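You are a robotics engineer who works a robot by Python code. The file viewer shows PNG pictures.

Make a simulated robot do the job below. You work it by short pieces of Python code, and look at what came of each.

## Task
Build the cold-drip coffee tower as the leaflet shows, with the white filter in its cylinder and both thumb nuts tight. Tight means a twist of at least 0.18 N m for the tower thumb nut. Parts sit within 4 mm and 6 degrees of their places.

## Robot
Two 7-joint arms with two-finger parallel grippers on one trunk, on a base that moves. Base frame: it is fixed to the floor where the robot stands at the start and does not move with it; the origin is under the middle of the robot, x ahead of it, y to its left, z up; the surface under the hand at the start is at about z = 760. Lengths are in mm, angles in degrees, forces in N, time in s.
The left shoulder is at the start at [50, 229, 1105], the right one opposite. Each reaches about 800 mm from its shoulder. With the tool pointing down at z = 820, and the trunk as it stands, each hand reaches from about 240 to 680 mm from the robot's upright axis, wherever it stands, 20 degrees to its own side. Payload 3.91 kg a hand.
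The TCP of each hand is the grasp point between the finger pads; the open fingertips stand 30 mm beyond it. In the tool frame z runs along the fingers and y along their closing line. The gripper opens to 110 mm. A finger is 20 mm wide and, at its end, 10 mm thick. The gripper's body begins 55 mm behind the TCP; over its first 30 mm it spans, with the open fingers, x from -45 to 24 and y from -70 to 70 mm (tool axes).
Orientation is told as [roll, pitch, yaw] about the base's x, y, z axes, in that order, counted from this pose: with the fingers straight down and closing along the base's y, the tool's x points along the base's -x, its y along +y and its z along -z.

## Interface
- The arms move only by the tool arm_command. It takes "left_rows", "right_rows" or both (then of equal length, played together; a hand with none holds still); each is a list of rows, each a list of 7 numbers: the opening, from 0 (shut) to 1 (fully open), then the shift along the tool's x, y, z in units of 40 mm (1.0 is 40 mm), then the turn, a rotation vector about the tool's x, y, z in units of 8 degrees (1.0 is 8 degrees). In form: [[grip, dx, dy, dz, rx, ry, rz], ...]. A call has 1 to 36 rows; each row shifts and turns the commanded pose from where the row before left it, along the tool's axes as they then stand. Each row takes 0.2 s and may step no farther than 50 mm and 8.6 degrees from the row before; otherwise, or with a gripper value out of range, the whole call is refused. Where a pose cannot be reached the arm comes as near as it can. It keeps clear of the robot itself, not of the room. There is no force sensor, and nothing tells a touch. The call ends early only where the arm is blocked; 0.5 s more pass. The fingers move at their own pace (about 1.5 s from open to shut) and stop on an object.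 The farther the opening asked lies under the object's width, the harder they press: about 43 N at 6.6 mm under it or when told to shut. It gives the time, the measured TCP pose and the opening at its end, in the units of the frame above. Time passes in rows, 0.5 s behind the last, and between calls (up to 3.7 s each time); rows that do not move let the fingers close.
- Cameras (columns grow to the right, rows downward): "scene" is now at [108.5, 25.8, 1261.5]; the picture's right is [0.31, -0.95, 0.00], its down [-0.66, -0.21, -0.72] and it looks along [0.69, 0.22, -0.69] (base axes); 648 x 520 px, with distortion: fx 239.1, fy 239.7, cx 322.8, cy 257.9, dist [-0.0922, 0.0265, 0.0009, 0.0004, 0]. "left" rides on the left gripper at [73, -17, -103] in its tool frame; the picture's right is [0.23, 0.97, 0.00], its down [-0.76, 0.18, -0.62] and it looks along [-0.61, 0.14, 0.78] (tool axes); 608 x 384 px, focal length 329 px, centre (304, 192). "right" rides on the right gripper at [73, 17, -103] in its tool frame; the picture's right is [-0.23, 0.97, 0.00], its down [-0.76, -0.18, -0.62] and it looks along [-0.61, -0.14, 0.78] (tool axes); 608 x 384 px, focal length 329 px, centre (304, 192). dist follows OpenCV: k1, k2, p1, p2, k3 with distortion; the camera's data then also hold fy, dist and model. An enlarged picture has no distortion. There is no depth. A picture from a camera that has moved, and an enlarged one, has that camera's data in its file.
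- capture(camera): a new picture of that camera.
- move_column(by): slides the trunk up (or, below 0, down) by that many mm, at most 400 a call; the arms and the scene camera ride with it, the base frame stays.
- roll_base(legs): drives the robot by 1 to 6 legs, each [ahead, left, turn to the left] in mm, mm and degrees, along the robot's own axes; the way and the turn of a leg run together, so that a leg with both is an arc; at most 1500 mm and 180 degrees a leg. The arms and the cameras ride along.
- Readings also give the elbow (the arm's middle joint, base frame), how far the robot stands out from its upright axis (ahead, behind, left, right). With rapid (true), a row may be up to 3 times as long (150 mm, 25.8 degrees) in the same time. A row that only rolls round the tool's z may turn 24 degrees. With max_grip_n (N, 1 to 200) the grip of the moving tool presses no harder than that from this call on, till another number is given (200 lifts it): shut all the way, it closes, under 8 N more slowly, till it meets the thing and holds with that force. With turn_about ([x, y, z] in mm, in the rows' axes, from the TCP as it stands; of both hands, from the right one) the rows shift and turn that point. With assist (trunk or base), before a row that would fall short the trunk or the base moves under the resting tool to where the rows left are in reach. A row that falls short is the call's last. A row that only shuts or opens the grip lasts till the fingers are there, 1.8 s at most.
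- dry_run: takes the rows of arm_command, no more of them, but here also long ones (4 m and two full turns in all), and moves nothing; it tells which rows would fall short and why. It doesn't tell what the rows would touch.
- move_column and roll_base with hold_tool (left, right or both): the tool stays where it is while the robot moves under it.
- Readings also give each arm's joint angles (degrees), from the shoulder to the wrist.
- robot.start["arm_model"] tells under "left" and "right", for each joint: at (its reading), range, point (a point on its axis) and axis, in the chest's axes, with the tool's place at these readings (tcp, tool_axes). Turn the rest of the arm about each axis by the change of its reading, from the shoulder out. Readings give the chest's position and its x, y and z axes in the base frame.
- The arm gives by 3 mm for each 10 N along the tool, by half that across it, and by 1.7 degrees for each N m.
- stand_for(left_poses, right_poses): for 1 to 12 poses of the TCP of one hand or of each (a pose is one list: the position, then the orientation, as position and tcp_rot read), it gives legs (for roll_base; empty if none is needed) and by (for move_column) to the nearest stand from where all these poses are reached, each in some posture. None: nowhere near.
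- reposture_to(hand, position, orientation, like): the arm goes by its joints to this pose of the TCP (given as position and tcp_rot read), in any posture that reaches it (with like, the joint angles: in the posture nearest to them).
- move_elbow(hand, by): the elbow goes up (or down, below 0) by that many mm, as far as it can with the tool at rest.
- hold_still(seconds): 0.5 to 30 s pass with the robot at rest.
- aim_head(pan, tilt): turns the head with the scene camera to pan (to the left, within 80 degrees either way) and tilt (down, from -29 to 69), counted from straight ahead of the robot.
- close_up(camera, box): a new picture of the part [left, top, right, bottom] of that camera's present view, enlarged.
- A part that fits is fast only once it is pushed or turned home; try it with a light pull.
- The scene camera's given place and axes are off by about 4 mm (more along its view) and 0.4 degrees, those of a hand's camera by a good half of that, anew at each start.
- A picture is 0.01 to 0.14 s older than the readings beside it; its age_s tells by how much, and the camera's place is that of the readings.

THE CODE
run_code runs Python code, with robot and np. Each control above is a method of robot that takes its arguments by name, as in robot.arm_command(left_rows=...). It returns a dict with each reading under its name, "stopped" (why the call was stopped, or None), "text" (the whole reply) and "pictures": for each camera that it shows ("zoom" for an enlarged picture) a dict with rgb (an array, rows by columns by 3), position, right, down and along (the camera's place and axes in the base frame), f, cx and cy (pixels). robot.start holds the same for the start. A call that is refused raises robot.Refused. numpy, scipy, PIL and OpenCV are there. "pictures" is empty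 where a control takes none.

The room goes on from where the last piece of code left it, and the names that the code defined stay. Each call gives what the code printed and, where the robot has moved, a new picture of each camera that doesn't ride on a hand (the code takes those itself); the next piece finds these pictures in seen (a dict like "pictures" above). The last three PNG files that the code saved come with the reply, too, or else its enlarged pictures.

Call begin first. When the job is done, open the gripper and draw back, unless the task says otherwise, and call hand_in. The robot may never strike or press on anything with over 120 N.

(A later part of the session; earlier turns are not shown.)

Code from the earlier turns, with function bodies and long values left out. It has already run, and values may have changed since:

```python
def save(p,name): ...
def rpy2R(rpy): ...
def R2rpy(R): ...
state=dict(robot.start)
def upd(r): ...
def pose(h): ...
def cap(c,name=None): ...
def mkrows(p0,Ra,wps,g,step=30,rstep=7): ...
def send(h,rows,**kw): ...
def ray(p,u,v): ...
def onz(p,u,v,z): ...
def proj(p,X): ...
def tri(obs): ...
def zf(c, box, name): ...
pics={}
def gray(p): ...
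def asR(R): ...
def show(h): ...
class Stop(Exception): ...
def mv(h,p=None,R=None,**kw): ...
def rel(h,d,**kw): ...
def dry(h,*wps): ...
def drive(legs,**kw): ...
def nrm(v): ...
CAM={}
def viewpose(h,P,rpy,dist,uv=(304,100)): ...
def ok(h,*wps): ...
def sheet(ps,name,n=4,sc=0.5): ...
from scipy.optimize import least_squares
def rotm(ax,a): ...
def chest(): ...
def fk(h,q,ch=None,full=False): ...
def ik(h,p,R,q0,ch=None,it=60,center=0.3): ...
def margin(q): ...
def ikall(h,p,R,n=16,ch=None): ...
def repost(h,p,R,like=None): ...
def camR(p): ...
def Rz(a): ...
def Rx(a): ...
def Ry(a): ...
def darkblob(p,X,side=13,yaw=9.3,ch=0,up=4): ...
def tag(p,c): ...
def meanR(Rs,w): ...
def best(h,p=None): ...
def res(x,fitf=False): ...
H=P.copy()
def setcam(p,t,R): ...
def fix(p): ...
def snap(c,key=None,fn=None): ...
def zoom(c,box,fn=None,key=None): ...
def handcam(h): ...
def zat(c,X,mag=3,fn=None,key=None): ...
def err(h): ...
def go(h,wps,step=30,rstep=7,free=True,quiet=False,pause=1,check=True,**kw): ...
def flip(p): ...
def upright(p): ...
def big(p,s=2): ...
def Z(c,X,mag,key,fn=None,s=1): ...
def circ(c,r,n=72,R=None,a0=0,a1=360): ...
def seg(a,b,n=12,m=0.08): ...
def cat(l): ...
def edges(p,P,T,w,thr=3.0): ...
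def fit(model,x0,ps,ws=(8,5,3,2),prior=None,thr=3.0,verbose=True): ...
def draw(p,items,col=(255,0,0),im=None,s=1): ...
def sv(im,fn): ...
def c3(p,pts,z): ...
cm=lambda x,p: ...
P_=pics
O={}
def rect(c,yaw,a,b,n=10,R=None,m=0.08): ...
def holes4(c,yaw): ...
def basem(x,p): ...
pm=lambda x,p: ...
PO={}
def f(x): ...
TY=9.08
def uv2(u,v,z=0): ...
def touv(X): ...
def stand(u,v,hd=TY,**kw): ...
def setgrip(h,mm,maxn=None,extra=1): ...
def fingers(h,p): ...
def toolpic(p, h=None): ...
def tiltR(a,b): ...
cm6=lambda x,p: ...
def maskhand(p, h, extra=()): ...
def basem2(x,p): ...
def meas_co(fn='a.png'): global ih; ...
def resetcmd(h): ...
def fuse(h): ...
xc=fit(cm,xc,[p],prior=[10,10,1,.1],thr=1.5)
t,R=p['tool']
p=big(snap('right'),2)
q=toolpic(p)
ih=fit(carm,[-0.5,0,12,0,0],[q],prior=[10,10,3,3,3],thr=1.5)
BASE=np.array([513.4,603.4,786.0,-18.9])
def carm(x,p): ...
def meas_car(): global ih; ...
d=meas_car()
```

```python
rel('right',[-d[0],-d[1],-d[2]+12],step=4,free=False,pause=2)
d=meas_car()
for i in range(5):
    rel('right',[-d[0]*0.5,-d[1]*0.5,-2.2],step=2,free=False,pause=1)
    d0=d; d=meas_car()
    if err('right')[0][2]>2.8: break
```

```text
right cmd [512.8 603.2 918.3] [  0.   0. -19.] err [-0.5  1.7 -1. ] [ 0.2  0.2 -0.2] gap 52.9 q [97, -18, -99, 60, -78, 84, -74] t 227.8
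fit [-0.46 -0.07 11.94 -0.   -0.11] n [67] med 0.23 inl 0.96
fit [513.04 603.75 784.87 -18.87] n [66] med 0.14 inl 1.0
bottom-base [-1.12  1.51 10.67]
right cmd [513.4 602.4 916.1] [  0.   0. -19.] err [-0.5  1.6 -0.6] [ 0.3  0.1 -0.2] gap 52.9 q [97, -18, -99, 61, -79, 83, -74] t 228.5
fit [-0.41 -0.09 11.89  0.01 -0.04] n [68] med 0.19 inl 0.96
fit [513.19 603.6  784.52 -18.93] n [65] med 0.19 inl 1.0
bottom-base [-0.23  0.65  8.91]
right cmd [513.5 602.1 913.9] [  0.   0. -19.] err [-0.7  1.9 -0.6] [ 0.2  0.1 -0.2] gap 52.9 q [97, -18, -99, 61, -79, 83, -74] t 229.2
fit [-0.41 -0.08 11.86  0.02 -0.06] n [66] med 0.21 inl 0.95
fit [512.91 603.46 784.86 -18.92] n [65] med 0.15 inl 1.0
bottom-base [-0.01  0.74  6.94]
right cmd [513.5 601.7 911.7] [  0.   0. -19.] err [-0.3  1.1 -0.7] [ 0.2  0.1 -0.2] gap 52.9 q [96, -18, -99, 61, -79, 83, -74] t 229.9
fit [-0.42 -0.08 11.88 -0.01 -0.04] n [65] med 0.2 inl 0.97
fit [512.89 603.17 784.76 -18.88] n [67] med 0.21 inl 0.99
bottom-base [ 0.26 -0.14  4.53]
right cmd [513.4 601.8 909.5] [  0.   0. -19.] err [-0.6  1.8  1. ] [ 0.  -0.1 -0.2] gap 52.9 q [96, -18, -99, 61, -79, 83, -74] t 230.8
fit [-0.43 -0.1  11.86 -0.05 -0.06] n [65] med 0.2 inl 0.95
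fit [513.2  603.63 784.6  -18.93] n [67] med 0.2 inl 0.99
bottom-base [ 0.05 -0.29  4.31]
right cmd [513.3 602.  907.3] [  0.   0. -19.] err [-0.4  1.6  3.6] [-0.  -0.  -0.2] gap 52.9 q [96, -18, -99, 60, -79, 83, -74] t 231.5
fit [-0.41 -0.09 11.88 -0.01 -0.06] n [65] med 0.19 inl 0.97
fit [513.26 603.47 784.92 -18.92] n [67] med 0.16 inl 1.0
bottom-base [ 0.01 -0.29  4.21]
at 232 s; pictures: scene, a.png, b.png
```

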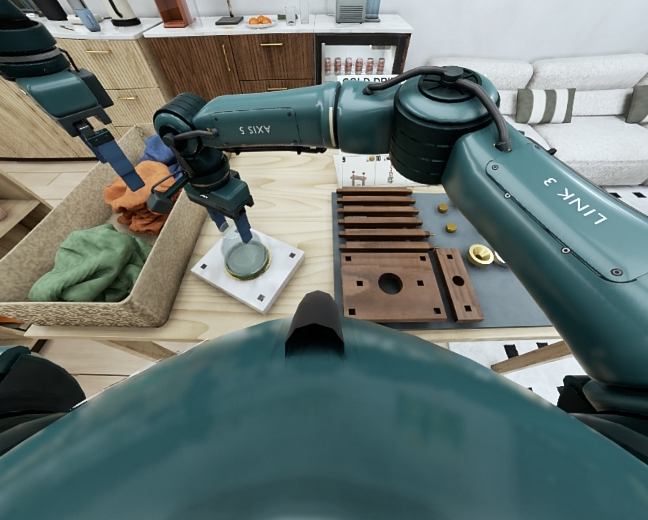

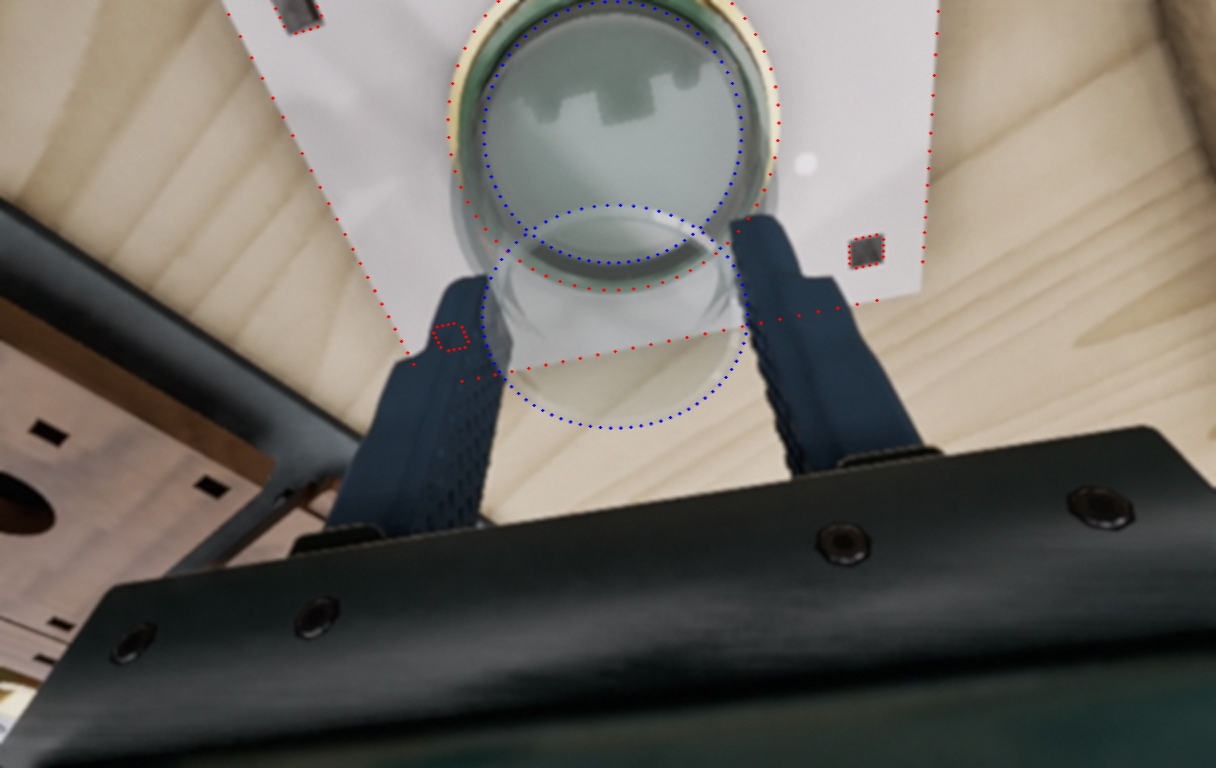

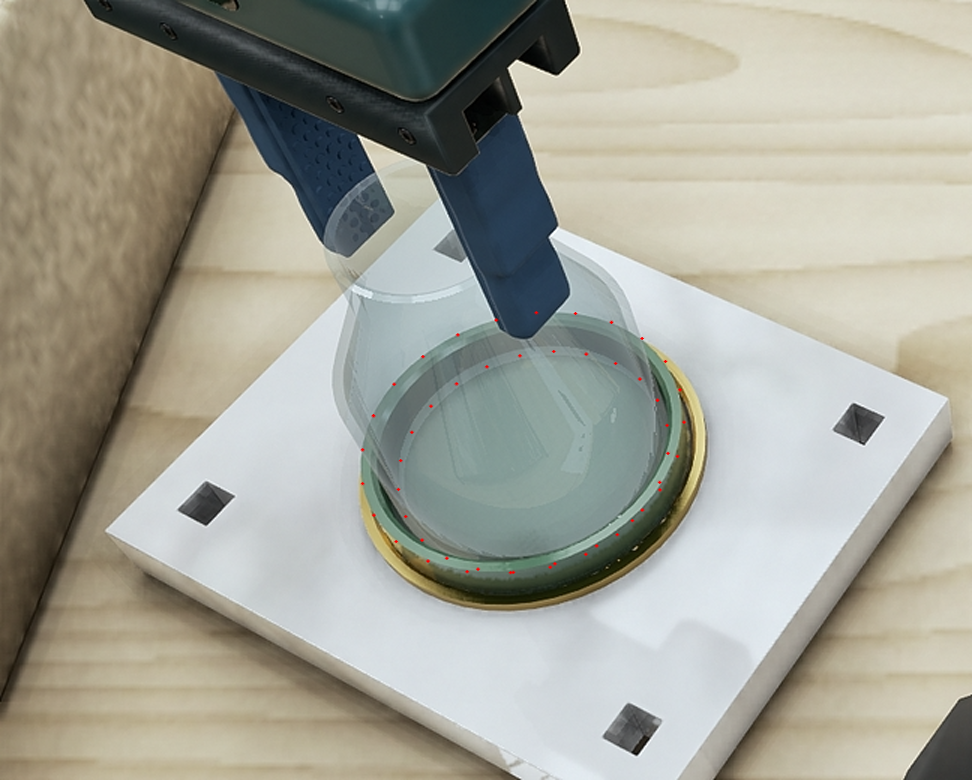

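```python
rel('right',[0,1,3.3],step=2,free=False)
setgrip('right',80)
rel('right',[0,0,50],step=15)
c=O['funnel']
go('right',[([530,500,1000],None),([560,300,1000],[0,0,-50]),([c[0],c[1],960],[0,0,-81]),([c[0],c[1],860],None)],pause=2)
p=maskhand(big(snap('right'),2),'right')
xc=fit(cm,c,[p],prior=[10,10,.3,.1])
mv('right',[xc[0],xc[1],810],[0,0,-81],step=12,pause=2)
p=maskhand(big(snap('right'),2),'right')
xc=fit(cm,xc,[p],prior=[10,10,1,.1]); t,R=p['tool']; print(R.T@(xc[:3]-t))
sv(draw(p,[cm(xc,None)]),'a.png')
```

```text
right cmd [513.3 603.  910.6] [  0.   0. -19.] err [0.3 0.6 0.6] [-0.2  0.  -0.2] gap 52.9 q [96, -19, -99, 60, -79, 83, -74] t 232.2
right cmd [513.3 603.  910.6] [  0.   0. -19.] err [-0.1  1.7 -0.2] [-0.2  0.1 -0.2] gap 80.5 q [96, -19, -100, 60, -79, 83, -74] t 233.2
right cmd [513.3 603.  960.6] [  0.   0. -19.] err [-0.5  0.6  0.3] [-0.2  0.1 -0.2] gap 80.5 q [101, -18, -96, 60, -76, 88, -74] t 234.5
right cmd [614.3  56.6 860. ] [  0.   0. -81.] err [ 1.1  1.4 -2. ] [0.1 0.2 0. ] gap 80.5 q [100, 70, -112, 102, -89, 77, -59] t 239.8
fit [614.08  56.   794.53  29.25] n [72] med 0.19 inl 1.0
right cmd [614.1  56.  810. ] [  0.   0. -81.] err [-0.7 -0.1  1. ] [ 0.1  0.1 -0. ] gap 80.5 q [94, 69, -113, 100, -92, 70, -58] t 241.3
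fit [614.07  55.57 793.76  29.23] n [72] med 0.23 inl 0.99
[-0.44  0.66 17.25]
at 241 s; pictures: scene, a.png
```

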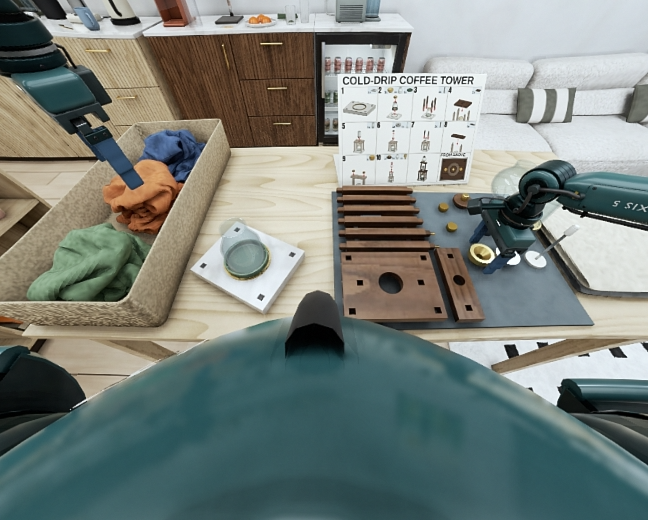

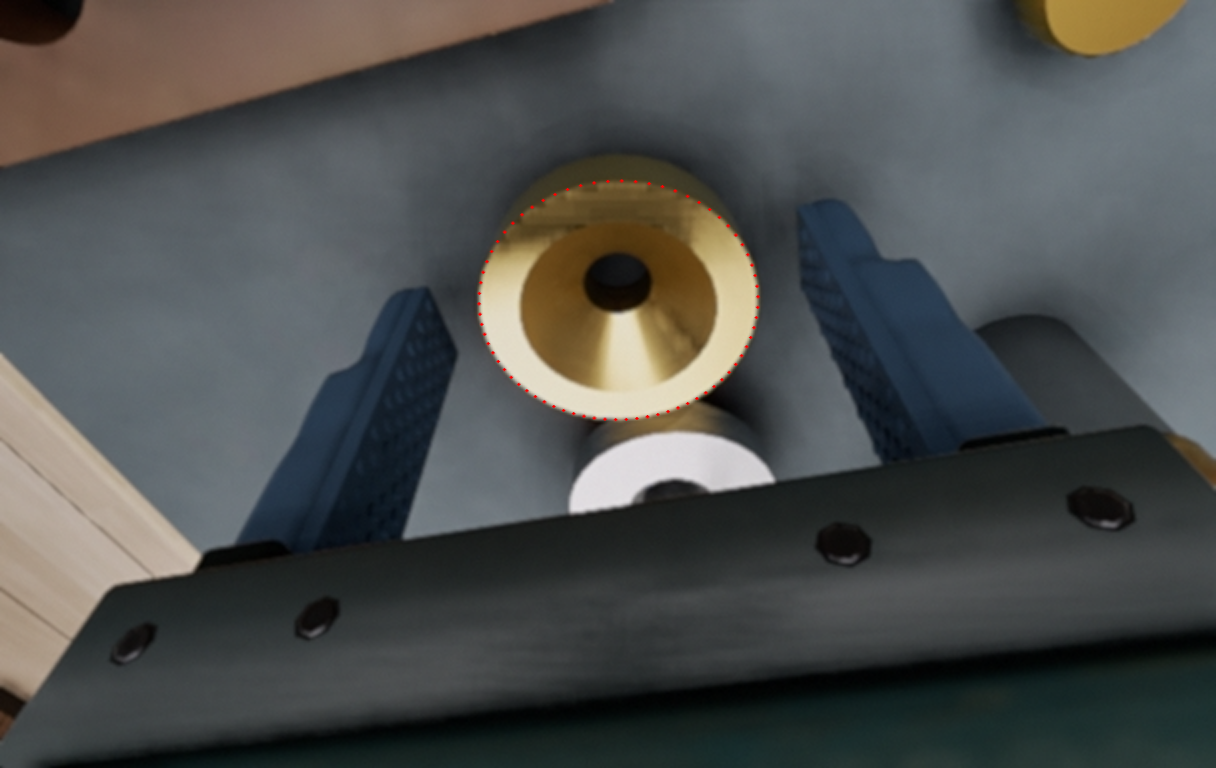

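```python
rel('right',[0,0,-1.5])
setgrip('right',0,25)
rel('right',[0,0,60],step=15)
p=big(snap('right'),2); q=toolpic(p)
ih=fit(cm6,[-0.4,0,15.7,29.23,0,0],[q],prior=[10,10,3,.01,3,3])
go('right',[([590,100,980],None),([540,350,1000],[0,0,-40]),([BASE[0],BASE[1],1000],[0,0,-19])],step=30)
mv('right',[BASE[0],BASE[1],975],[0,0,-19],step=15,pause=2)
p=big(snap('right'),2); t,R=p['tool']; q=toolpic(p)
ih=fit(cm6,ih,[q],prior=[10,10,3,.01,3,3])
held=np.vstack([circ(t+R@(ih[:3]+[0,0,dz]),r,R=R)[0] for dz,r in((0,31),(26,31))])
maskhand(p,'right',[held]); xb2=fit(basem2,BASE,[p],ws=(10,5,3,2),prior=[5,5,1,1])
xc=fit(cm,[*xb2[:2],xb2[2]+114.2,27.05],[p],ws=(5,3,2),prior=[3,3,.5,.01],thr=1.5); print(xc[:3]-xb2[:3])
sv(draw(p,[basem2(xb2,None),cm(xc,None)]),'a.png')
Z('scene',BASE[:3]+[0,0,130],6,'tmp','b.png',1.5);
```

```text
right cmd [613.7  56.  809. ] [ -0.   0. -81.] err [-0.6  0.1  0.8] [0.1 0.1 0. ] gap 80.5 q [94, 69, -113, 100, -92, 70, -58] t 241.9
right cmd [613.5  56.  809.2] [ -0.   0. -81.] err [-0.2  0.2  0.6] [0.1 0.1 0. ] gap 55.6 q [94, 69, -113, 100, -92, 70, -58] t 243.4
right cmd [613.5  56.  869.2] [ -0.   0. -81.] err [0.5 0.2 1.1] [0.1 0.1 0. ] gap 55.6 q [98, 71, -108, 103, -90, 79, -59] t 244.7
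fit [-0.68 -0.13 16.57 29.23  0.56 -0.42] n [65] med 0.4 inl 0.88
right cmd [ 513.4  603.4 1000. ] [  0.   0. -19.] err [-2.6 -1.7 -0.3] [ 0.  -0.3  0.1] gap 55.6 q [105, -18, -93, 59, -74, 91, -75] t 249.9
right cmd [513.4 603.4 975. ] [  0.   0. -19.] err [0.3 0.5 0.1] [ 0.  -0.3  0. ] gap 55.6 q [103, -18, -95, 59, -75, 89, -75] t 250.9
fit [-0.88 -0.21 16.71 29.23 -0.11  0.49] n [68] med 0.27 inl 0.88
fit [513.59 603.05 785.41 -19.02] n [65] med 0.18 inl 0.98
fit [513.28 603.32 899.63  27.05] n [24] med 0.15 inl 0.96
[ -0.31   0.28 114.22]
at 251 s; pictures: scene, a.png, b.png
```

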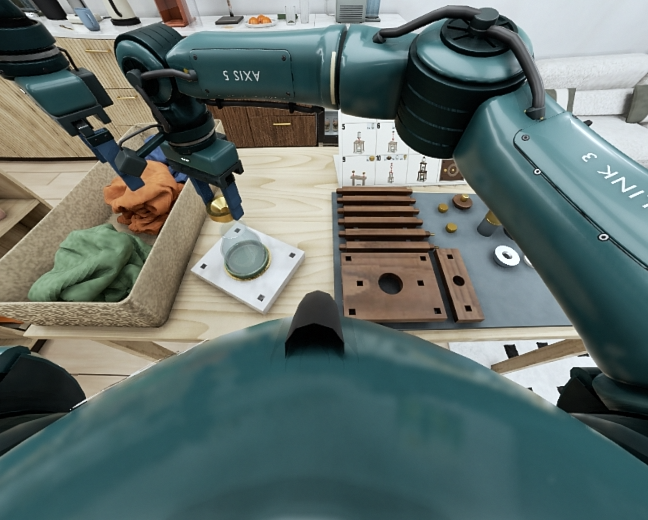

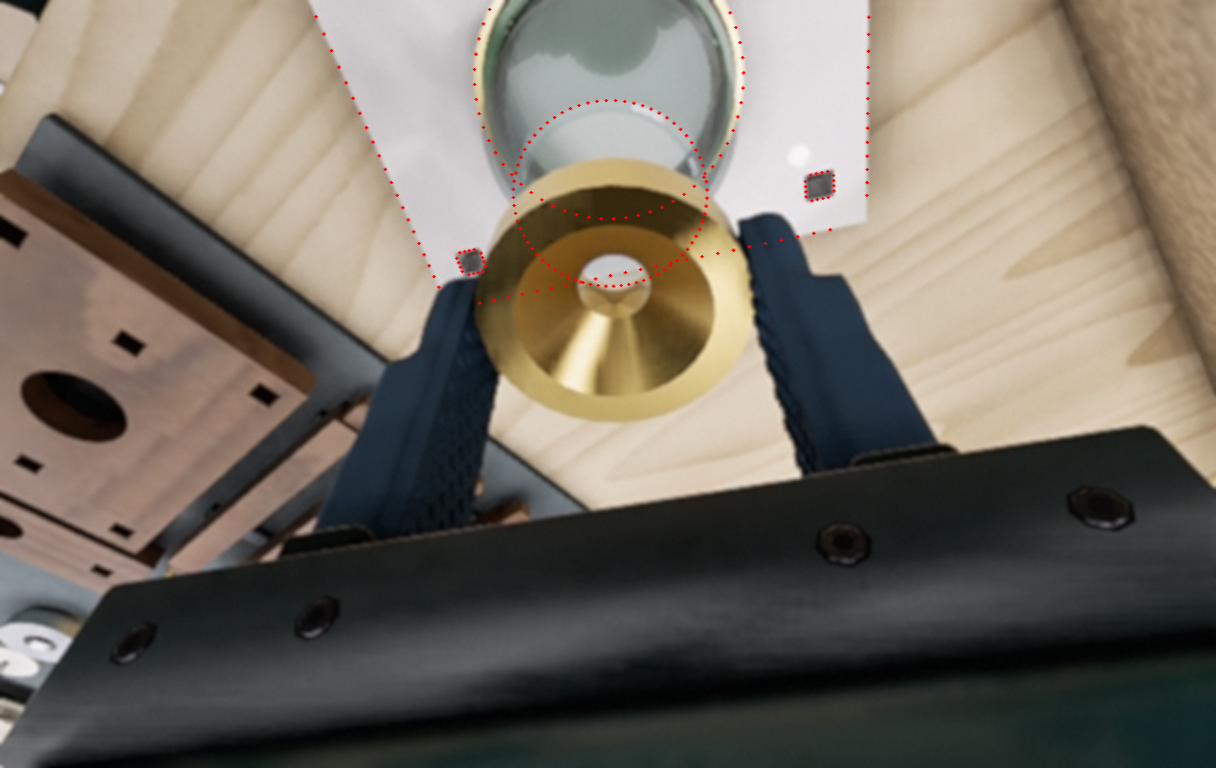

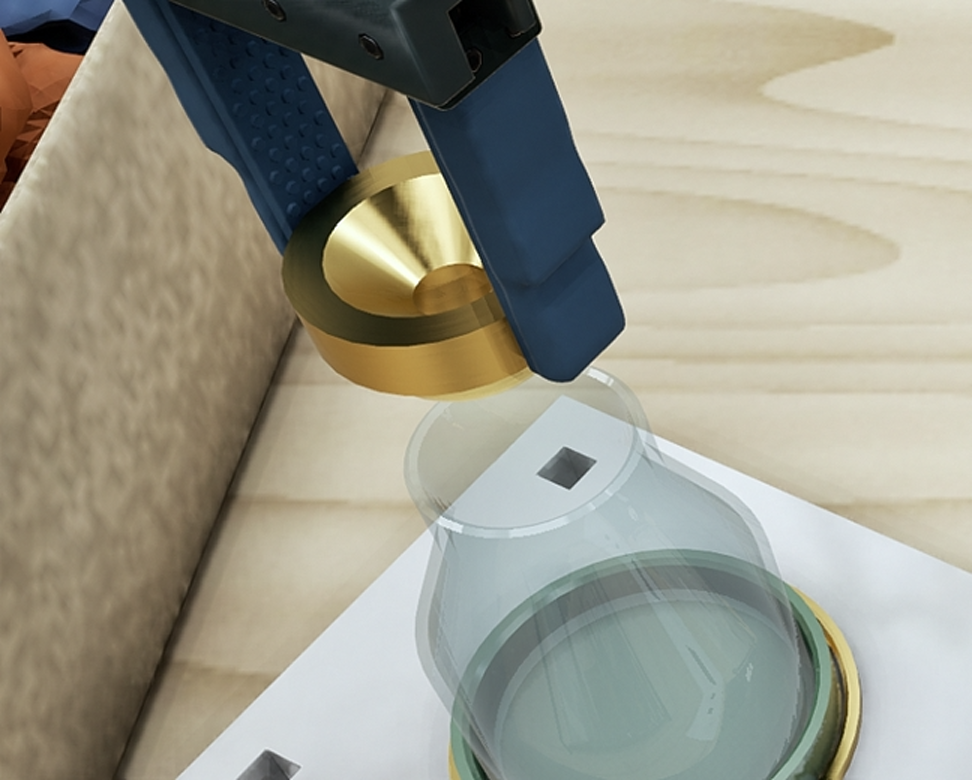

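```python
def meas_fun():
    p=big(snap('right'),2); t,R=p['tool']; q=toolpic(p)
    x=fit(cm6,ih,[q],prior=[3,3,3,.01,.5,.5],verbose=False)
    held=np.vstack([circ(t+R@(x[:3]+[0,0,dz]),r,R=R)[0] for dz,r in((0,31),(26,31))])
    maskhand(p,'right',[held]); xb2=fit(basem2,BASE,[p],ws=(10,5,3,2),prior=[5,5,1,1],verbose=False)
    d=t+R@x[:3]-xb2[:3]-[-0.2,0,0]; print('  in hand',x[:3],'top-base',d,'base',xb2)
    sv(draw(p,[basem2(xb2,None),circ(t+R@x[:3],29.2,R=R)]),'a.png')
    return d
def descend(h,meas,stepz=2.2,n=12,lat=0.5,lim=2.6,zmin=-1e9):
    d=meas(); e0=err(h)[0][2]; sunk=0; lag=0
    for i in range(n):
        rel(h,[-d[0]*lat,-d[1]*lat,-stepz],step=2.5,free=False,pause=1,quiet=True)
        d1=meas(); lag=max(0,lag+stepz-(d[2]-d1[2])); d=d1
        print('step',i,'lag %.1f'%lag,'err',err(h)[0].round(1),err(h)[1].round(1))
        if lag>lim or d[2]<zmin: break
    return d,lag
d=meas_fun()
rel('right',[-d[0],-d[1],144-d[2]],step=8,pause=2)
d=meas_fun()
rel('right',[-d[0],-d[1],0],pause=1,free=False)
d,lag=descend('right',meas_fun,2.5,10)
Z('scene',BASE[:3]+[0,0,120],6,'tmp','b.png',1.5);
```

```text
in hand [-0.92 -0.24 16.8 ] top-base [  1.16   0.3  172.87] base [513.58 603.05 785.41 -19.  ]
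right cmd [512.4 603.3 946.2] [  0.  -0. -19.] err [0.1 0.6 0.4] [ 0.  -0.2 -0. ] gap 55.6 q [100, -18, -97, 60, -77, 86, -74] t 252.1
  in hand [-0.97 -0.22 16.86] top-base [  0.62   0.19 144.38] base [513.11 603.43 785.3  -19.04]
right cmd [511.8 603.4 946.3] [  0.   -0.1 -19. ] err [ 0.   0.6 -0. ] [ 0.  -0.1  0. ] gap 55.6 q [100, -18, -97, 60, -77, 86, -74] t 252.6
  in hand [-0.99 -0.23 16.9 ] top-base [ -0.46   0.27 144.11] base [513.29 602.96 785.3  -18.95]
  in hand [-0.96 -0.22 16.84] top-base [  0.09   0.11 141.3 ] base [513.04 603.19 785.12 -19.01]
step 0 lag 0.0 err [-0.1  0.7 -0.5] [ 0.1 -0.1 -0. ]
  in hand [-0.94 -0.22 16.8 ] top-base [  0.11   0.17 139.09] base [512.88 602.95 784.9  -19.01]
step 1 lag 0.3 err [-0.2  0.5 -0.2] [ 0.  -0.1  0. ]
  in hand [-0.98 -0.24 16.89] top-base [  0.06   0.24 137.61] base [513.02 603.51 785.25 -18.96]
step 2 lag 1.3 err [-0.3  1.3  0.9] [ 0.  -0.2  0.1]
  in hand [-0.99 -0.24 16.93] top-base [  0.23  -0.73 134.69] base [512.89 603.39 785.18 -18.94]
step 3 lag 0.9 err [-0.3  0.1  0.5] [ 0.  -0.1  0.1]
  in hand [-0.95 -0.23 16.85] top-base [  0.38  -0.2  131.04] base [512.66 603.7  785.06 -18.96]
step 4 lag 0.0 err [ 0.2  0.5 -0.8] [ 0.  -0.1  0. ]
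  in hand [-1.   -0.23 16.91] top-base [  0.73  -0.37 129.41] base [512.66 603.62 785.11 -18.93]
step 5 lag 0.9 err [0.7 0.4 0.2] [ 0.  -0.1  0. ]
  in hand [-0.89 -0.19 16.72] top-base [ -0.66   0.71 127.52] base [512.68 603.57 785.22 -18.93]
step 6 lag 1.5 err [-0.3  1.   0.6] [ 0.  -0.1  0. ]
  in hand [-0.94 -0.21 16.81] top-base [ -0.91   0.16 126.93] base [513.   602.98 784.97 -18.87]
step 7 lag 3.4 err [-0.4  0.5  2.4] [ 0.1 -0.   0.1]
at 258 s; pictures: scene, a.png, b.png
```

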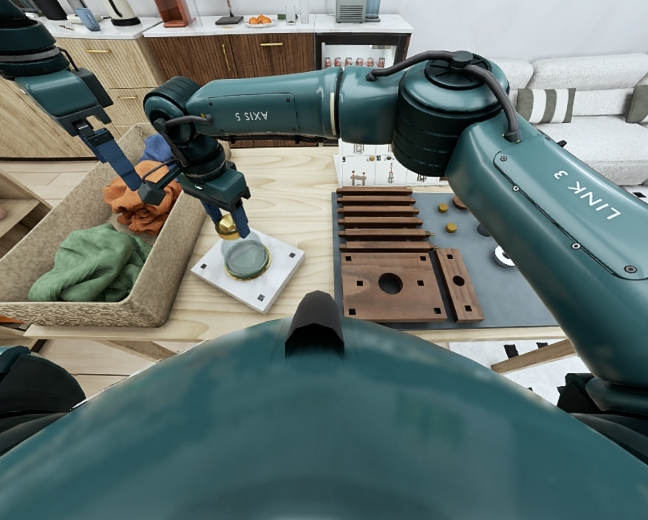

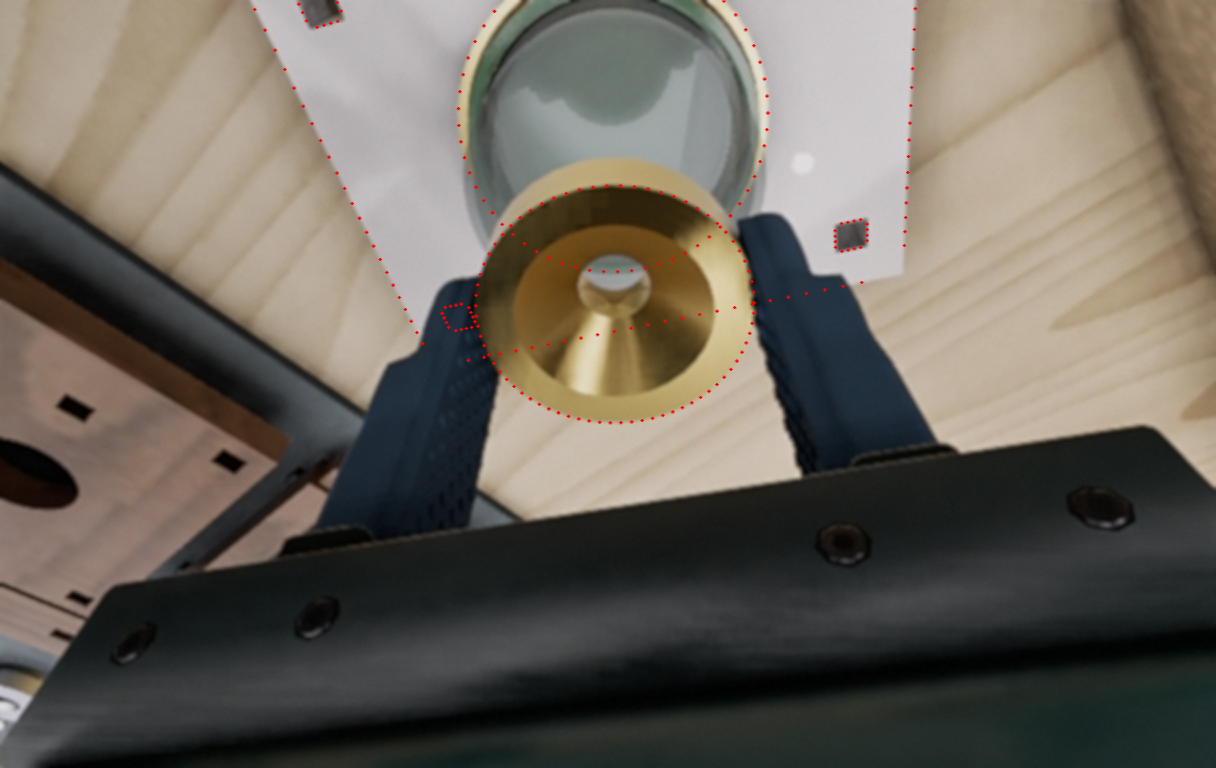

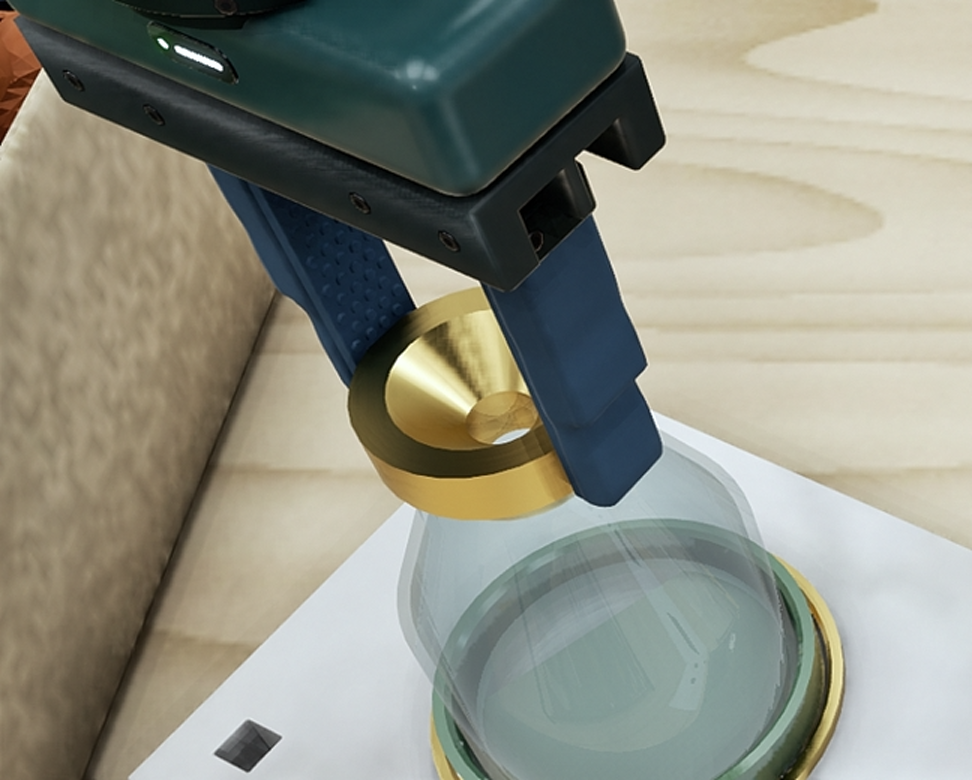

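```python
rel('right',[0,0,2.2],step=2,free=False)
setgrip('right',82)
rel('right',[0,0,70],step=15)
mv('right',[600,330,1000],[0,0,-60])
ims=[]
for k in('body','body2'):
    p=big(flip(pics[k]),2); it=[circ([0,0,z],r) for z,r in((780,120),(780,160))]
    im=draw(p,it[:1]); im=draw(p,it[1:],(0,255,255),im); im=draw(p,[seg([0,0,0],[0,0,900],19,0),seg([0,0,0],[300,0,0],4,0)],(255,255,0),im); ims.append(im[250:,200:1100])
sv(ims[0],'a.png'); sv(ims[1],'b.png')
```

```text
right cmd [511.6 603.3 928.5] [  0.   -0.1 -19. ] err [0.6 0.8 0.4] [ 0.  -0.1  0. ] gap 55.6 q [98, -18, -98, 60, -78, 85, -74] t 259.1
right cmd [511.6 603.3 928.5] [  0.   -0.1 -19. ] err [0.3 0.8 0.2] [ 0.  -0.1  0.1] gap 81.5 q [98, -18, -98, 61, -78, 85, -74] t 260.1
right cmd [511.6 603.3 998.5] [  0.   -0.1 -19. ] err [ 0.6  2.7 -0.1] [ 0.1 -0.1  0.1] gap 81.5 q [105, -19, -93, 57, -74, 91, -76] t 261.5
right cmd [ 600.  330. 1000.] [  0.   0. -60.] err [1.1 0.7 3.3] [0.  0.3 0.3] gap 81.5 q [109, 30, -99, 96, -73, 89, -47] t 264.0
at 264 s; pictures: scene, a.png, b.png
```

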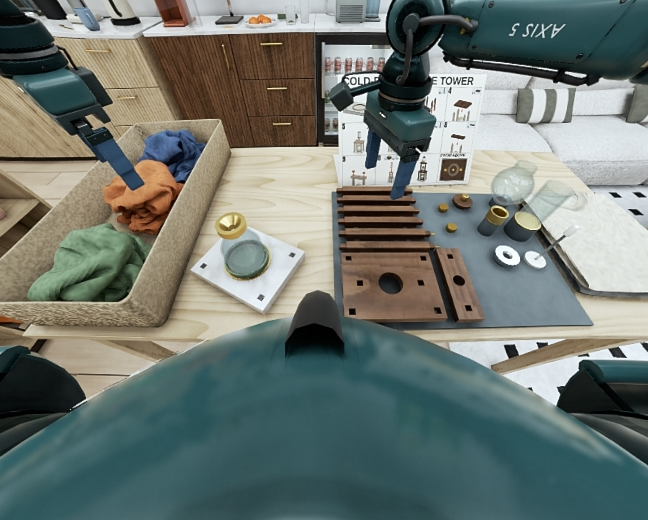

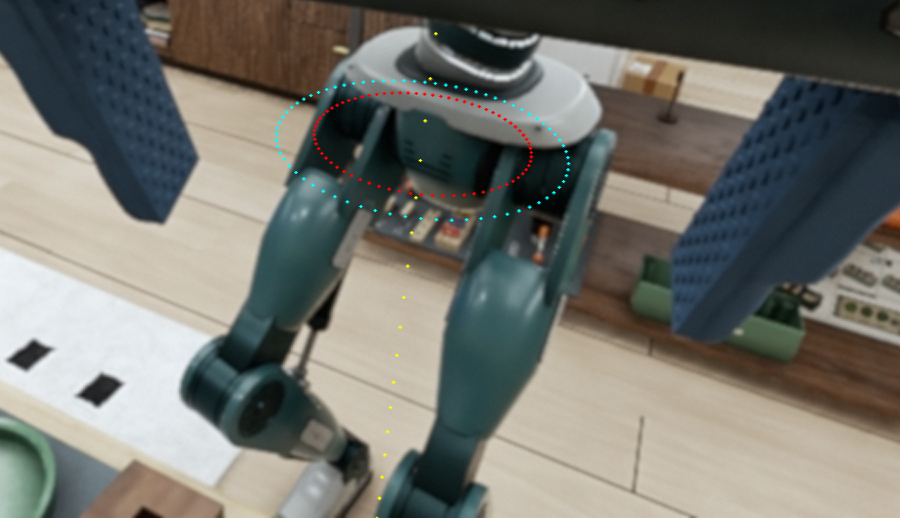

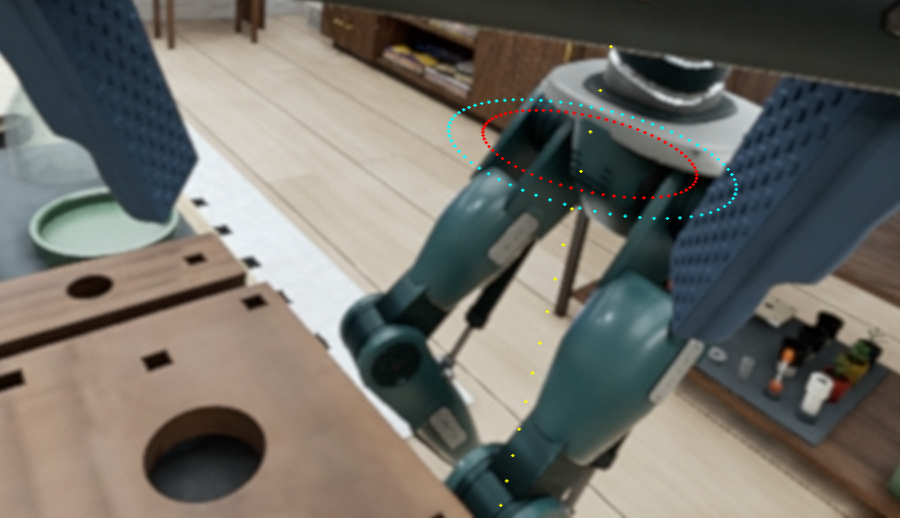

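```python
print([touv(onz(P_['pB1'],u,v,775))[1]-touv(PO[3][:3])[1] for u,v in[(329,295),(354,295),(609,305),(635,305)]])
for k in PO: print(k,touv(PO[k][:3]))
def chest_at(u,v,dz=0,hd=TY): return uv2(u,v,1103+dz),Rz(hd)
AL=35
def pickpose(k,vrel=-84,z=803):
    c=touv(PO[k][:3]); return uv2(c[0],c[1]+vrel,z),rpy2R([0,AL,TY-90])
def placepose(j,yaw,dz=0):
    hh=holes4(BASE[:3],BASE[3])[j]; return hh+Rz(yaw)@np.array([-18,0,179+dz]),rpy2R([0,AL-90,yaw])
for st in[(260,300),(260,400)]:
    ch=chest_at(*st); print('stand',st)
    for k in(3,0):
        q,e=ik('right',*pickpose(k),[100,40,-100,90,-70,80,-50],ch); print('pick',k,q.round(),round(e,1),margin(q).round())
    for yaw in(BASE[3]+90,BASE[3]):
        for j in range(4):
            q,e=ik('right',*placepose(j,yaw),[80,20,-90,90,-70,60,120 if yaw>0 else -50],ch); print('place',round(yaw),j,q.round(),round(e,1),margin(q).round(),fk('right',q,ch,True)[2][3].round())
```

```text
[np.float64(70.62321554303796), np.float64(58.806504344246605), np.float64(-59.422462370975666), np.float64(-71.20416719396171)]
3 [722.42 188.13 794.9 ]
2 [763.42 188.01 795.24]
1 [804.45 188.15 795.53]
0 [845.67 188.09 794.8 ]
4 [681.28 183.12 795.18]
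stand (260, 300)
pick 3 [ 62.  56. -77.  95. -76.  60. -62.] 0.0 49.0
pick 0 [ 70.  34. -79.  55. -68.  70. -79.] 0.0 45.0
place 71 0 [  34.  -23.  -43.   92. -164.   78.  172.] 42.7 0.0 [442. 278. 880.]
place 71 1 [  18.  -11.  -39.  130. -160.   97.  172.] 0.1 0.0 [392. 208. 822.]
place 71 2 [   8.  -16.  -63.  137. -164.   98.  172.] 165.1 0.0 [326. 226. 813.]
place 71 3 [  24.  -23.  -59.   98. -164.   80.  172.] 151.3 0.0 [394. 273. 852.]
place -19 0 [  95.  -23. -102.   48. -124.  109.  -62.] 359.8 0.0 [ 546.  300. 1124.]
place -19 1 [ 115.  -23. -106.   93. -100.  107.  -36.] 69.5 0.0 [ 524.  296. 1215.]
place -19 2 [124. -23. -98.  91. -85. 109. -24.] 254.4 0.0 [ 501.  293. 1258.]
place -19 3 [ 103.  -23. -102.   54. -109.  115.  -46.] 489.9 0.0 [ 541.  299. 1160.]
stand (260, 400)
pick 3 [ 60.  64. -76.  87. -67.  66. -79.] 0.0 49.0
pick 0 [ 71.  39. -79.  43. -63.  78. -93.] 0.0 37.0
place 71 0 [  31.  -13.  -37.  109. -155.   86.  172.] 0.2 0.0 [431. 326. 855.]
place 71 1 [  16.    0.  -23.  140. -143.  102.  169.] 0.0 3.0 [382. 240. 811.]
place 71 2 [   4.   -6.  -50.  144. -164.  105.  172.] 102.4 0.0 [304. 272. 798.]
place 71 3 [  18.  -22.  -53.  118. -164.   90.  172.] 95.6 0.0 [354. 363. 838.]
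place -19 0 [ 103.  -23. -106.   71. -115.  107.  -54.] 116.5 0.0 [ 526.  398. 1160.]
place -19 1 [ 126.  -17. -113.  116.  -95.   96.  -26.] 0.0 6.0 [ 498.  363. 1269.]
place -19 2 [128. -23. -99. 111. -82. 105. -15.] 111.2 0.0 [ 475.  390. 1272.]
place -19 3 [ 107.  -23. -102.   73. -105.  114.  -41.] 285.0 0.0 [ 520.  397. 1182.]
at 264 s; pictures: none, as the robot has not moved
```

```python
def pickpose(k,vrel=-61,z=803):
    c=touv(PO[k][:3]); return uv2(c[0],c[1]+vrel,z),rpy2R([0,AL,TY-90])
def placepose(j,yaw,dz=0):
    hh=holes4(BASE[:3],BASE[3])[j]; return hh+Rz(yaw)@np.array([-18,0,156+dz]),rpy2R([0,AL-90,yaw])
for st in[(240,300,0),(240,400,0),(200,450,100)]:
    ch=chest_at(*st); print('stand',st)
    for k in(3,0):
        q,e=ik('right',*pickpose(k),[62,56,-77,95,104,-60,118],ch); print('pick',k,q.round(),round(e,1),margin(q).round(),fk('right',q,ch,True)[2][3].round())
    for yaw in(BASE[3]+90,):
        for j in range(4):
            q,e=ik('right',*placepose(j,yaw),[60,20,-70,90,20,-60,0],ch); print('place',round(yaw),j,q.round(),round(e,1),margin(q).round(),fk('right',q,ch,True)[2][3].round())
```

```text
stand (240, 300, 0)
pick 3 [ 55.  49. -66.  90.  97. -67. 120.] 0.0 48.0 [491. -72. 984.]
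pick 0 [ 64.  25. -60.  46.  95. -78. 101.] 0.0 37.0 [554.  42. 987.]
place 71 0 [ 71.  -4. -79.  87.  43. -51.  33.] 0.0 19.0 [ 557.  202. 1004.]
place 71 1 [ 57.  21. -71. 126.  38. -65.  34.] 0.0 18.0 [538.  62. 947.]
place 71 2 [ 62.   5. -86. 132.  23. -79.  57.] 0.0 12.0 [548. 154. 959.]
place 71 3 [ 71. -16. -86.  92.  31. -61.  52.] 0.0 7.0 [ 533.  261. 1009.]
stand (240, 400, 0)
pick 3 [ 51.  57. -60.  84. 104. -72. 106.] 0.0 43.0 [447.  -8. 996.]
pick 0 [ 66.  30. -57.  35.  97. -85.  87.] 0.0 30.0 [536. 119. 999.]
place 71 0 [ 62.  12. -70. 105.  45. -57.  25.] 0.0 35.0 [538. 210. 966.]
place 71 1 [ 49.  41. -60. 136.  49. -59.  23.] 0.0 8.0 [479.  56. 951.]
place 71 2 [ 54.  25. -78. 144.  25. -77.  48.] 50.4 0.0 [509. 138. 935.]
place 71 3 [ 65.   2. -82. 114.  30. -67.  48.] 0.0 25.0 [537. 270. 974.]
stand (200, 450, 100)
pick 3 [ 47.  42. -52.  50.  98. -77.  83.] 0.0 38.0 [ 425.   96. 1045.]
pick 0 [ 67.  18. -66.   2. 106. -83.  64.] 74.8 0.0 [ 501.  224. 1094.]
place 71 0 [ 47.  18. -65.  96.  47. -46.   5.] 0.0 41.0 [ 449.  217. 1006.]
place 71 1 [ 35.  49. -59. 123.  54. -41.   1.] 0.0 21.0 [ 379.   60. 1031.]
place 71 2 [ 24.  41. -65. 139.  23. -54.  20.] 0.0 5.0 [348.  88. 981.]
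place 71 3 [ 41.  12. -73. 110.  24. -56.  24.] 0.0 34.0 [423. 248. 975.]
at 264 s; pictures: none, as the robot has not moved
```

```python
def boxedges(c,R,hs,n=(4,4,16),m=0.1):
    L=[]; hs=np.array(hs,float)
    for ax in range(3):
        o=[i for i in range(3) if i!=ax]
        for s1 in(-1,1):
            for s2 in(-1,1):
                a=np.zeros(3); a[o[0]]=s1*hs[o[0]]; a[o[1]]=s2*hs[o[1]]; b=a.copy(); a[ax]=-hs[ax]; b[ax]=hs[ax]
                if n[ax]: L.append(seg(c+R@a,c+R@b,n[ax],m if hs[ax]>12 else 0.22))
    return cat(L)
def hidden(p,P,boxes):
    hid=np.zeros(len(P),bool); o=np.array(p['position'])
    for c,R,hs in boxes:
        a=(P-c)@R; b=(o-c)@R; d=b-a; d[np.abs(d)<1e-9]=1e-9; hs=np.array(hs)-0.05
        t1=(-hs-a)/d; t2=(hs-a)/d; lo=np.minimum(t1,t2).max(1); hi=np.maximum(t1,t2).min(1)
        hid|=(lo<hi)&(hi>0)&(lo<1)
    return hid
def handboxes(h,p):
    t,R=best(h,p); g=p['gap'][h]/2
    B=[(t+R@np.array([0,s*(g+9),-12]),R,(13,10,45)) for s in(1,-1)]
    B+=[(t+R@np.array([-10,0,-85]),R,(38,74,33)),(t+R@np.array([0,0,-170]),R,(48,48,60))]
    if p['cam']!=h: B.append((t+R@CAM[h][0]+R@np.array([8,0,-10]),R,(28,25,28)))
    return B
def fit(model,x0,ps,ws=(8,5,3,2),prior=None,thr=3.0,verbose=True,occ=None):
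    x=np.array(x0,float); x00=x.copy()
    pr=np.array(prior if prior is not None else [50]*len(x),float)
    for w in ws:
        E=[]
        for p in ps:
            P,T=model(x,p); e,n,g=edges(p,P,T,w,thr)
            if occ: g&=~hidden(p,P,occ(x,p))
            E.append((e,n,g))
        def f(x): return np.r_[np.concatenate([((proj(p,model(x,p)[0])-e)*n).sum(1)[g] for p,(e,n,g) in zip(ps,E)]),0.5*(x-x00)/pr]
        s=least_squares(f,x,loss='cauchy',f_scale=max(0.5,w/5)); x=s.x
    r=f(x)[:-len(x)]
    if verbose: print('fit',x.round(2),'n',[int(g.sum()) for e,n,g in E],'med',np.median(np.abs(r)).round(2),'inl',(np.abs(r)<1).mean().round(2))
    return x
def vis(p,PT,boxes): return PT[0][~hidden(p,PT[0],boxes)]
mv('right',[560,150,1080],[0,20,-81])
q,e=ik('right',np.array([560,150,1080.]),rpy2R([0,20,-81]),[100,50,-90,95,104,-90,118]); print(q,e)
repost('right',[560,150,1080],[0,20,-81],q)
stand(245,320)
p,R=pickpose(3)
setgrip('right',27,extra=0)
go('right',[(p+[0,0,180],R),(p+[0,0,60],R)],pause=2)
p=maskhand(big(snap('right'),2),'right'); save(p,'a.png')
print(state['right_elbow'])
```

```text
right cmd [ 560.  150. 1080.] [  0.  20. -81.] err [-0.4  1.  -0.2] [-0.1  0.1 -0.1] gap 81.5 q [115, 70, -91, 108, -59, 95, -46] t 266.0
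[112.34  69.89 -87.83 107.51 120.07 -96.01 133.94] 4.4174504631680225e-13
right cmd [ 560.  150. 1080.] [  0.  20. -81.] err [-1.   0.2 -0.2] [-0.  -0.1  0.1] gap 81.5 q [107, 70, -81, 108, 119, -98, 135] t 271.4
[191.1, 355.3, 9.1] [192.6, 352.2, 1105.6] [477.0, 295.0, 562.0, 577.0] None
stand uv [ 245.77  317.39 1105.6 ]
right cmd [ 624.1  139.2 1079.9] [  0.1  19.9 -80.8] err [0. 0. 0.] [0. 0. 0.] gap 27.5 q [107, 70, -81, 108, 119, -98, 135] t 275.4
right cmd [693.3 239.5 863. ] [ -0.   35.  -80.9] err [-3.  -0.1 -1.7] [-0.2  0.2  0.2] gap 27.5 q [76, 56, -88, 95, 112, -61, 120] t 277.9
[498.7, -74.0, 1064.6]
at 278 s; pictures: scene, a.png
```

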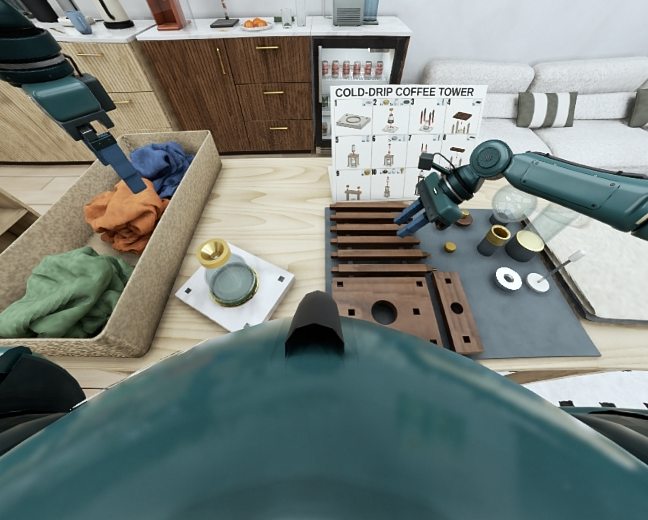

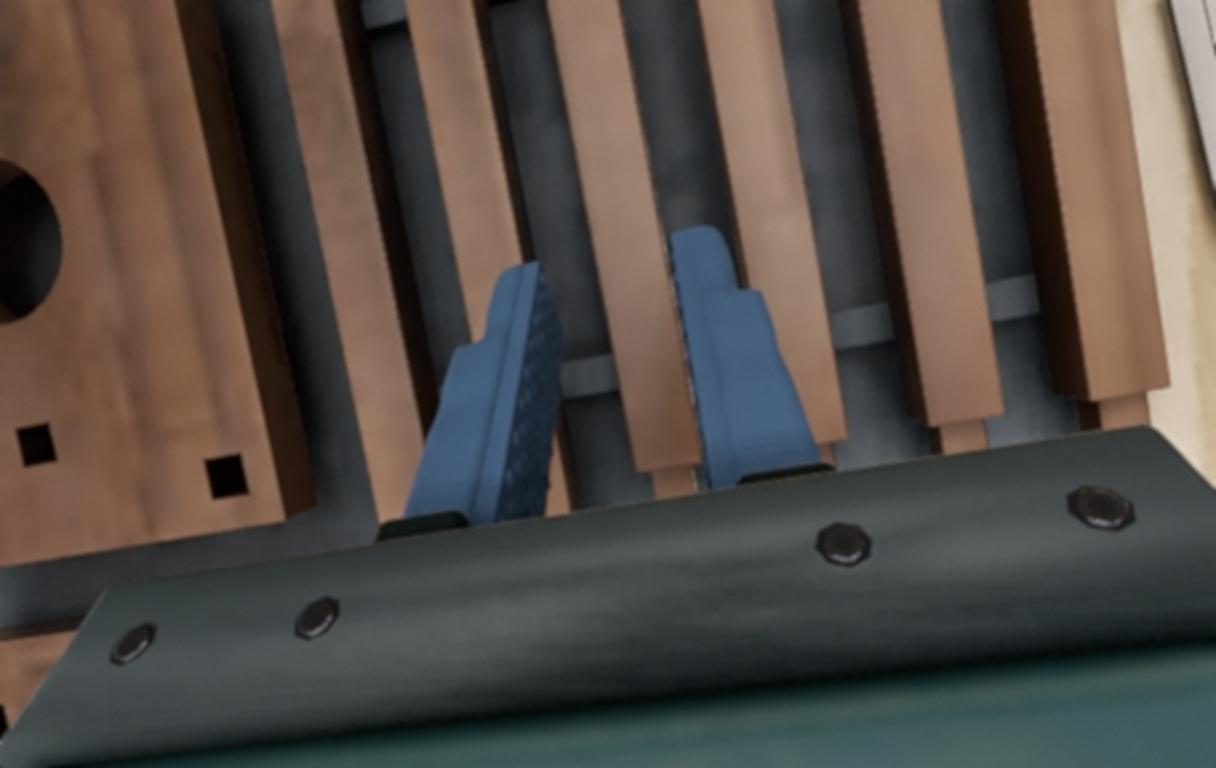

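```python
pm4=lambda x,p: rect(x[:3],x[3],20,190,24)
x=fit(pm4,[*PO[3][:2],795,TY],[p],prior=[3,3,.3,.3],ws=(10,5,3,2)); print(touv(x[:3])-touv(PO[3][:3]))
pp,R=pickpose(3)
mv('right',pp+[0,0,30],R,step=15,pause=2)
p=maskhand(big(snap('right'),2),'right')
x=fit(pm4,[*PO[3][:2],795,TY],[p],prior=[3,3,.3,.3],ws=(10,5,3,2)); print(touv(x[:3])-touv(PO[3][:3]))
t,Rr=p['tool']; print('post in tool',Rr.T@(x[:3]-t))
sv(draw(p,[pm4(x,None)]),'a.png')
```

```text
fit [681.7  299.56 790.88   9.26] n [27] med 0.22 inl 1.0
[-2.    0.09 -4.02]
right cmd [693.3 239.5 833. ] [ -0.   35.  -80.9] err [0.5 0.1 0.4] [-0.2  0.2  0.1] gap 27.5 q [73, 54, -88, 92, 111, -59, 117] t 278.9
fit [681.94 299.57 790.6    9.39] n [32] med 0.4 inl 0.88
[-1.76  0.06 -4.3 ]
post in tool [25.67 -2.47 70.09]
at 279 s; pictures: scene, a.png
```

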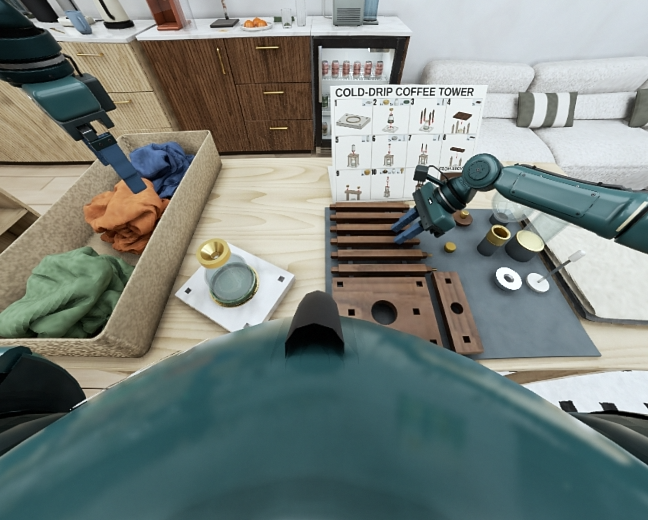

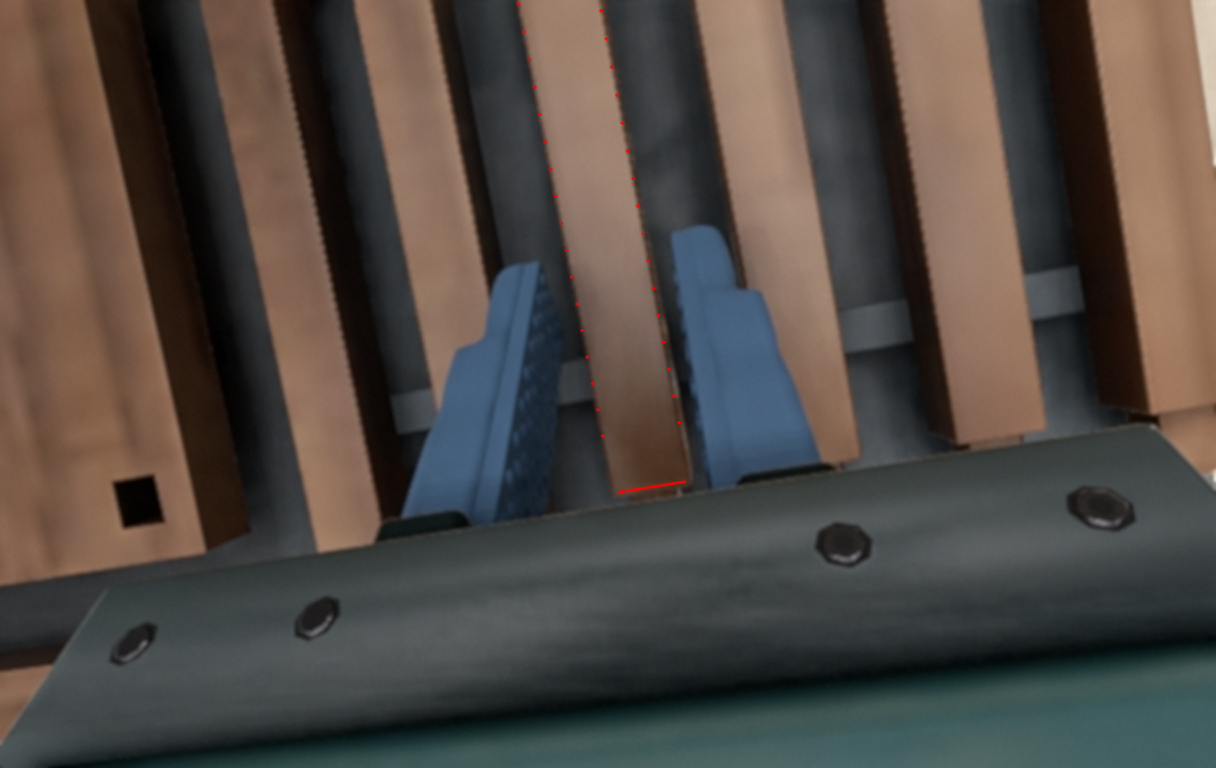

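```python
c3uv=touv(PO[3][:3]); U3,V3=722.4,188.1
POST={k:(U3+41*(3-k),V3 if k<4 else V3-5,190 if k<4 else 200) for k in range(6)}
left_posts=[0,1,2,3,4,5]
def rowm(x,p): return cat([rect(uv2(POST[k][0]+x[0],POST[k][1]+x[1],795+x[2]),TY+x[3],x[4],POST[k][2],24) for k in left_posts])
x=fit(rowm,[0,0,0,0,19.7],[p],prior=[3,3,3,.3,.5],ws=(10,5,3,2))
sv(draw(p,[rowm(x,None)]+[rect(hh,TY,12.4,12.4,4) for hh in H]),'a.png')
x2=fit(rowm,[0,0,0,0,19.7],[P_['pA1']],prior=[3,3,3,.3,.5],ws=(5,3,2))
x2=fit(rowm,[0,0,0,0,19.7],[P_['pB1']],prior=[3,3,3,.3,.5],ws=(5,3,2))
```

```text
fit [-0.93 -0.    1.65  0.16 19.58] n [145] med 0.43 inl 0.81
fit [ 0.12 -0.12  0.13  0.08 19.72] n [514] med 0.33 inl 0.92
fit [-0.09  0.08 -0.12  0.07 19.79] n [530] med 0.27 inl 0.92
at 279 s; pictures: a.png
```

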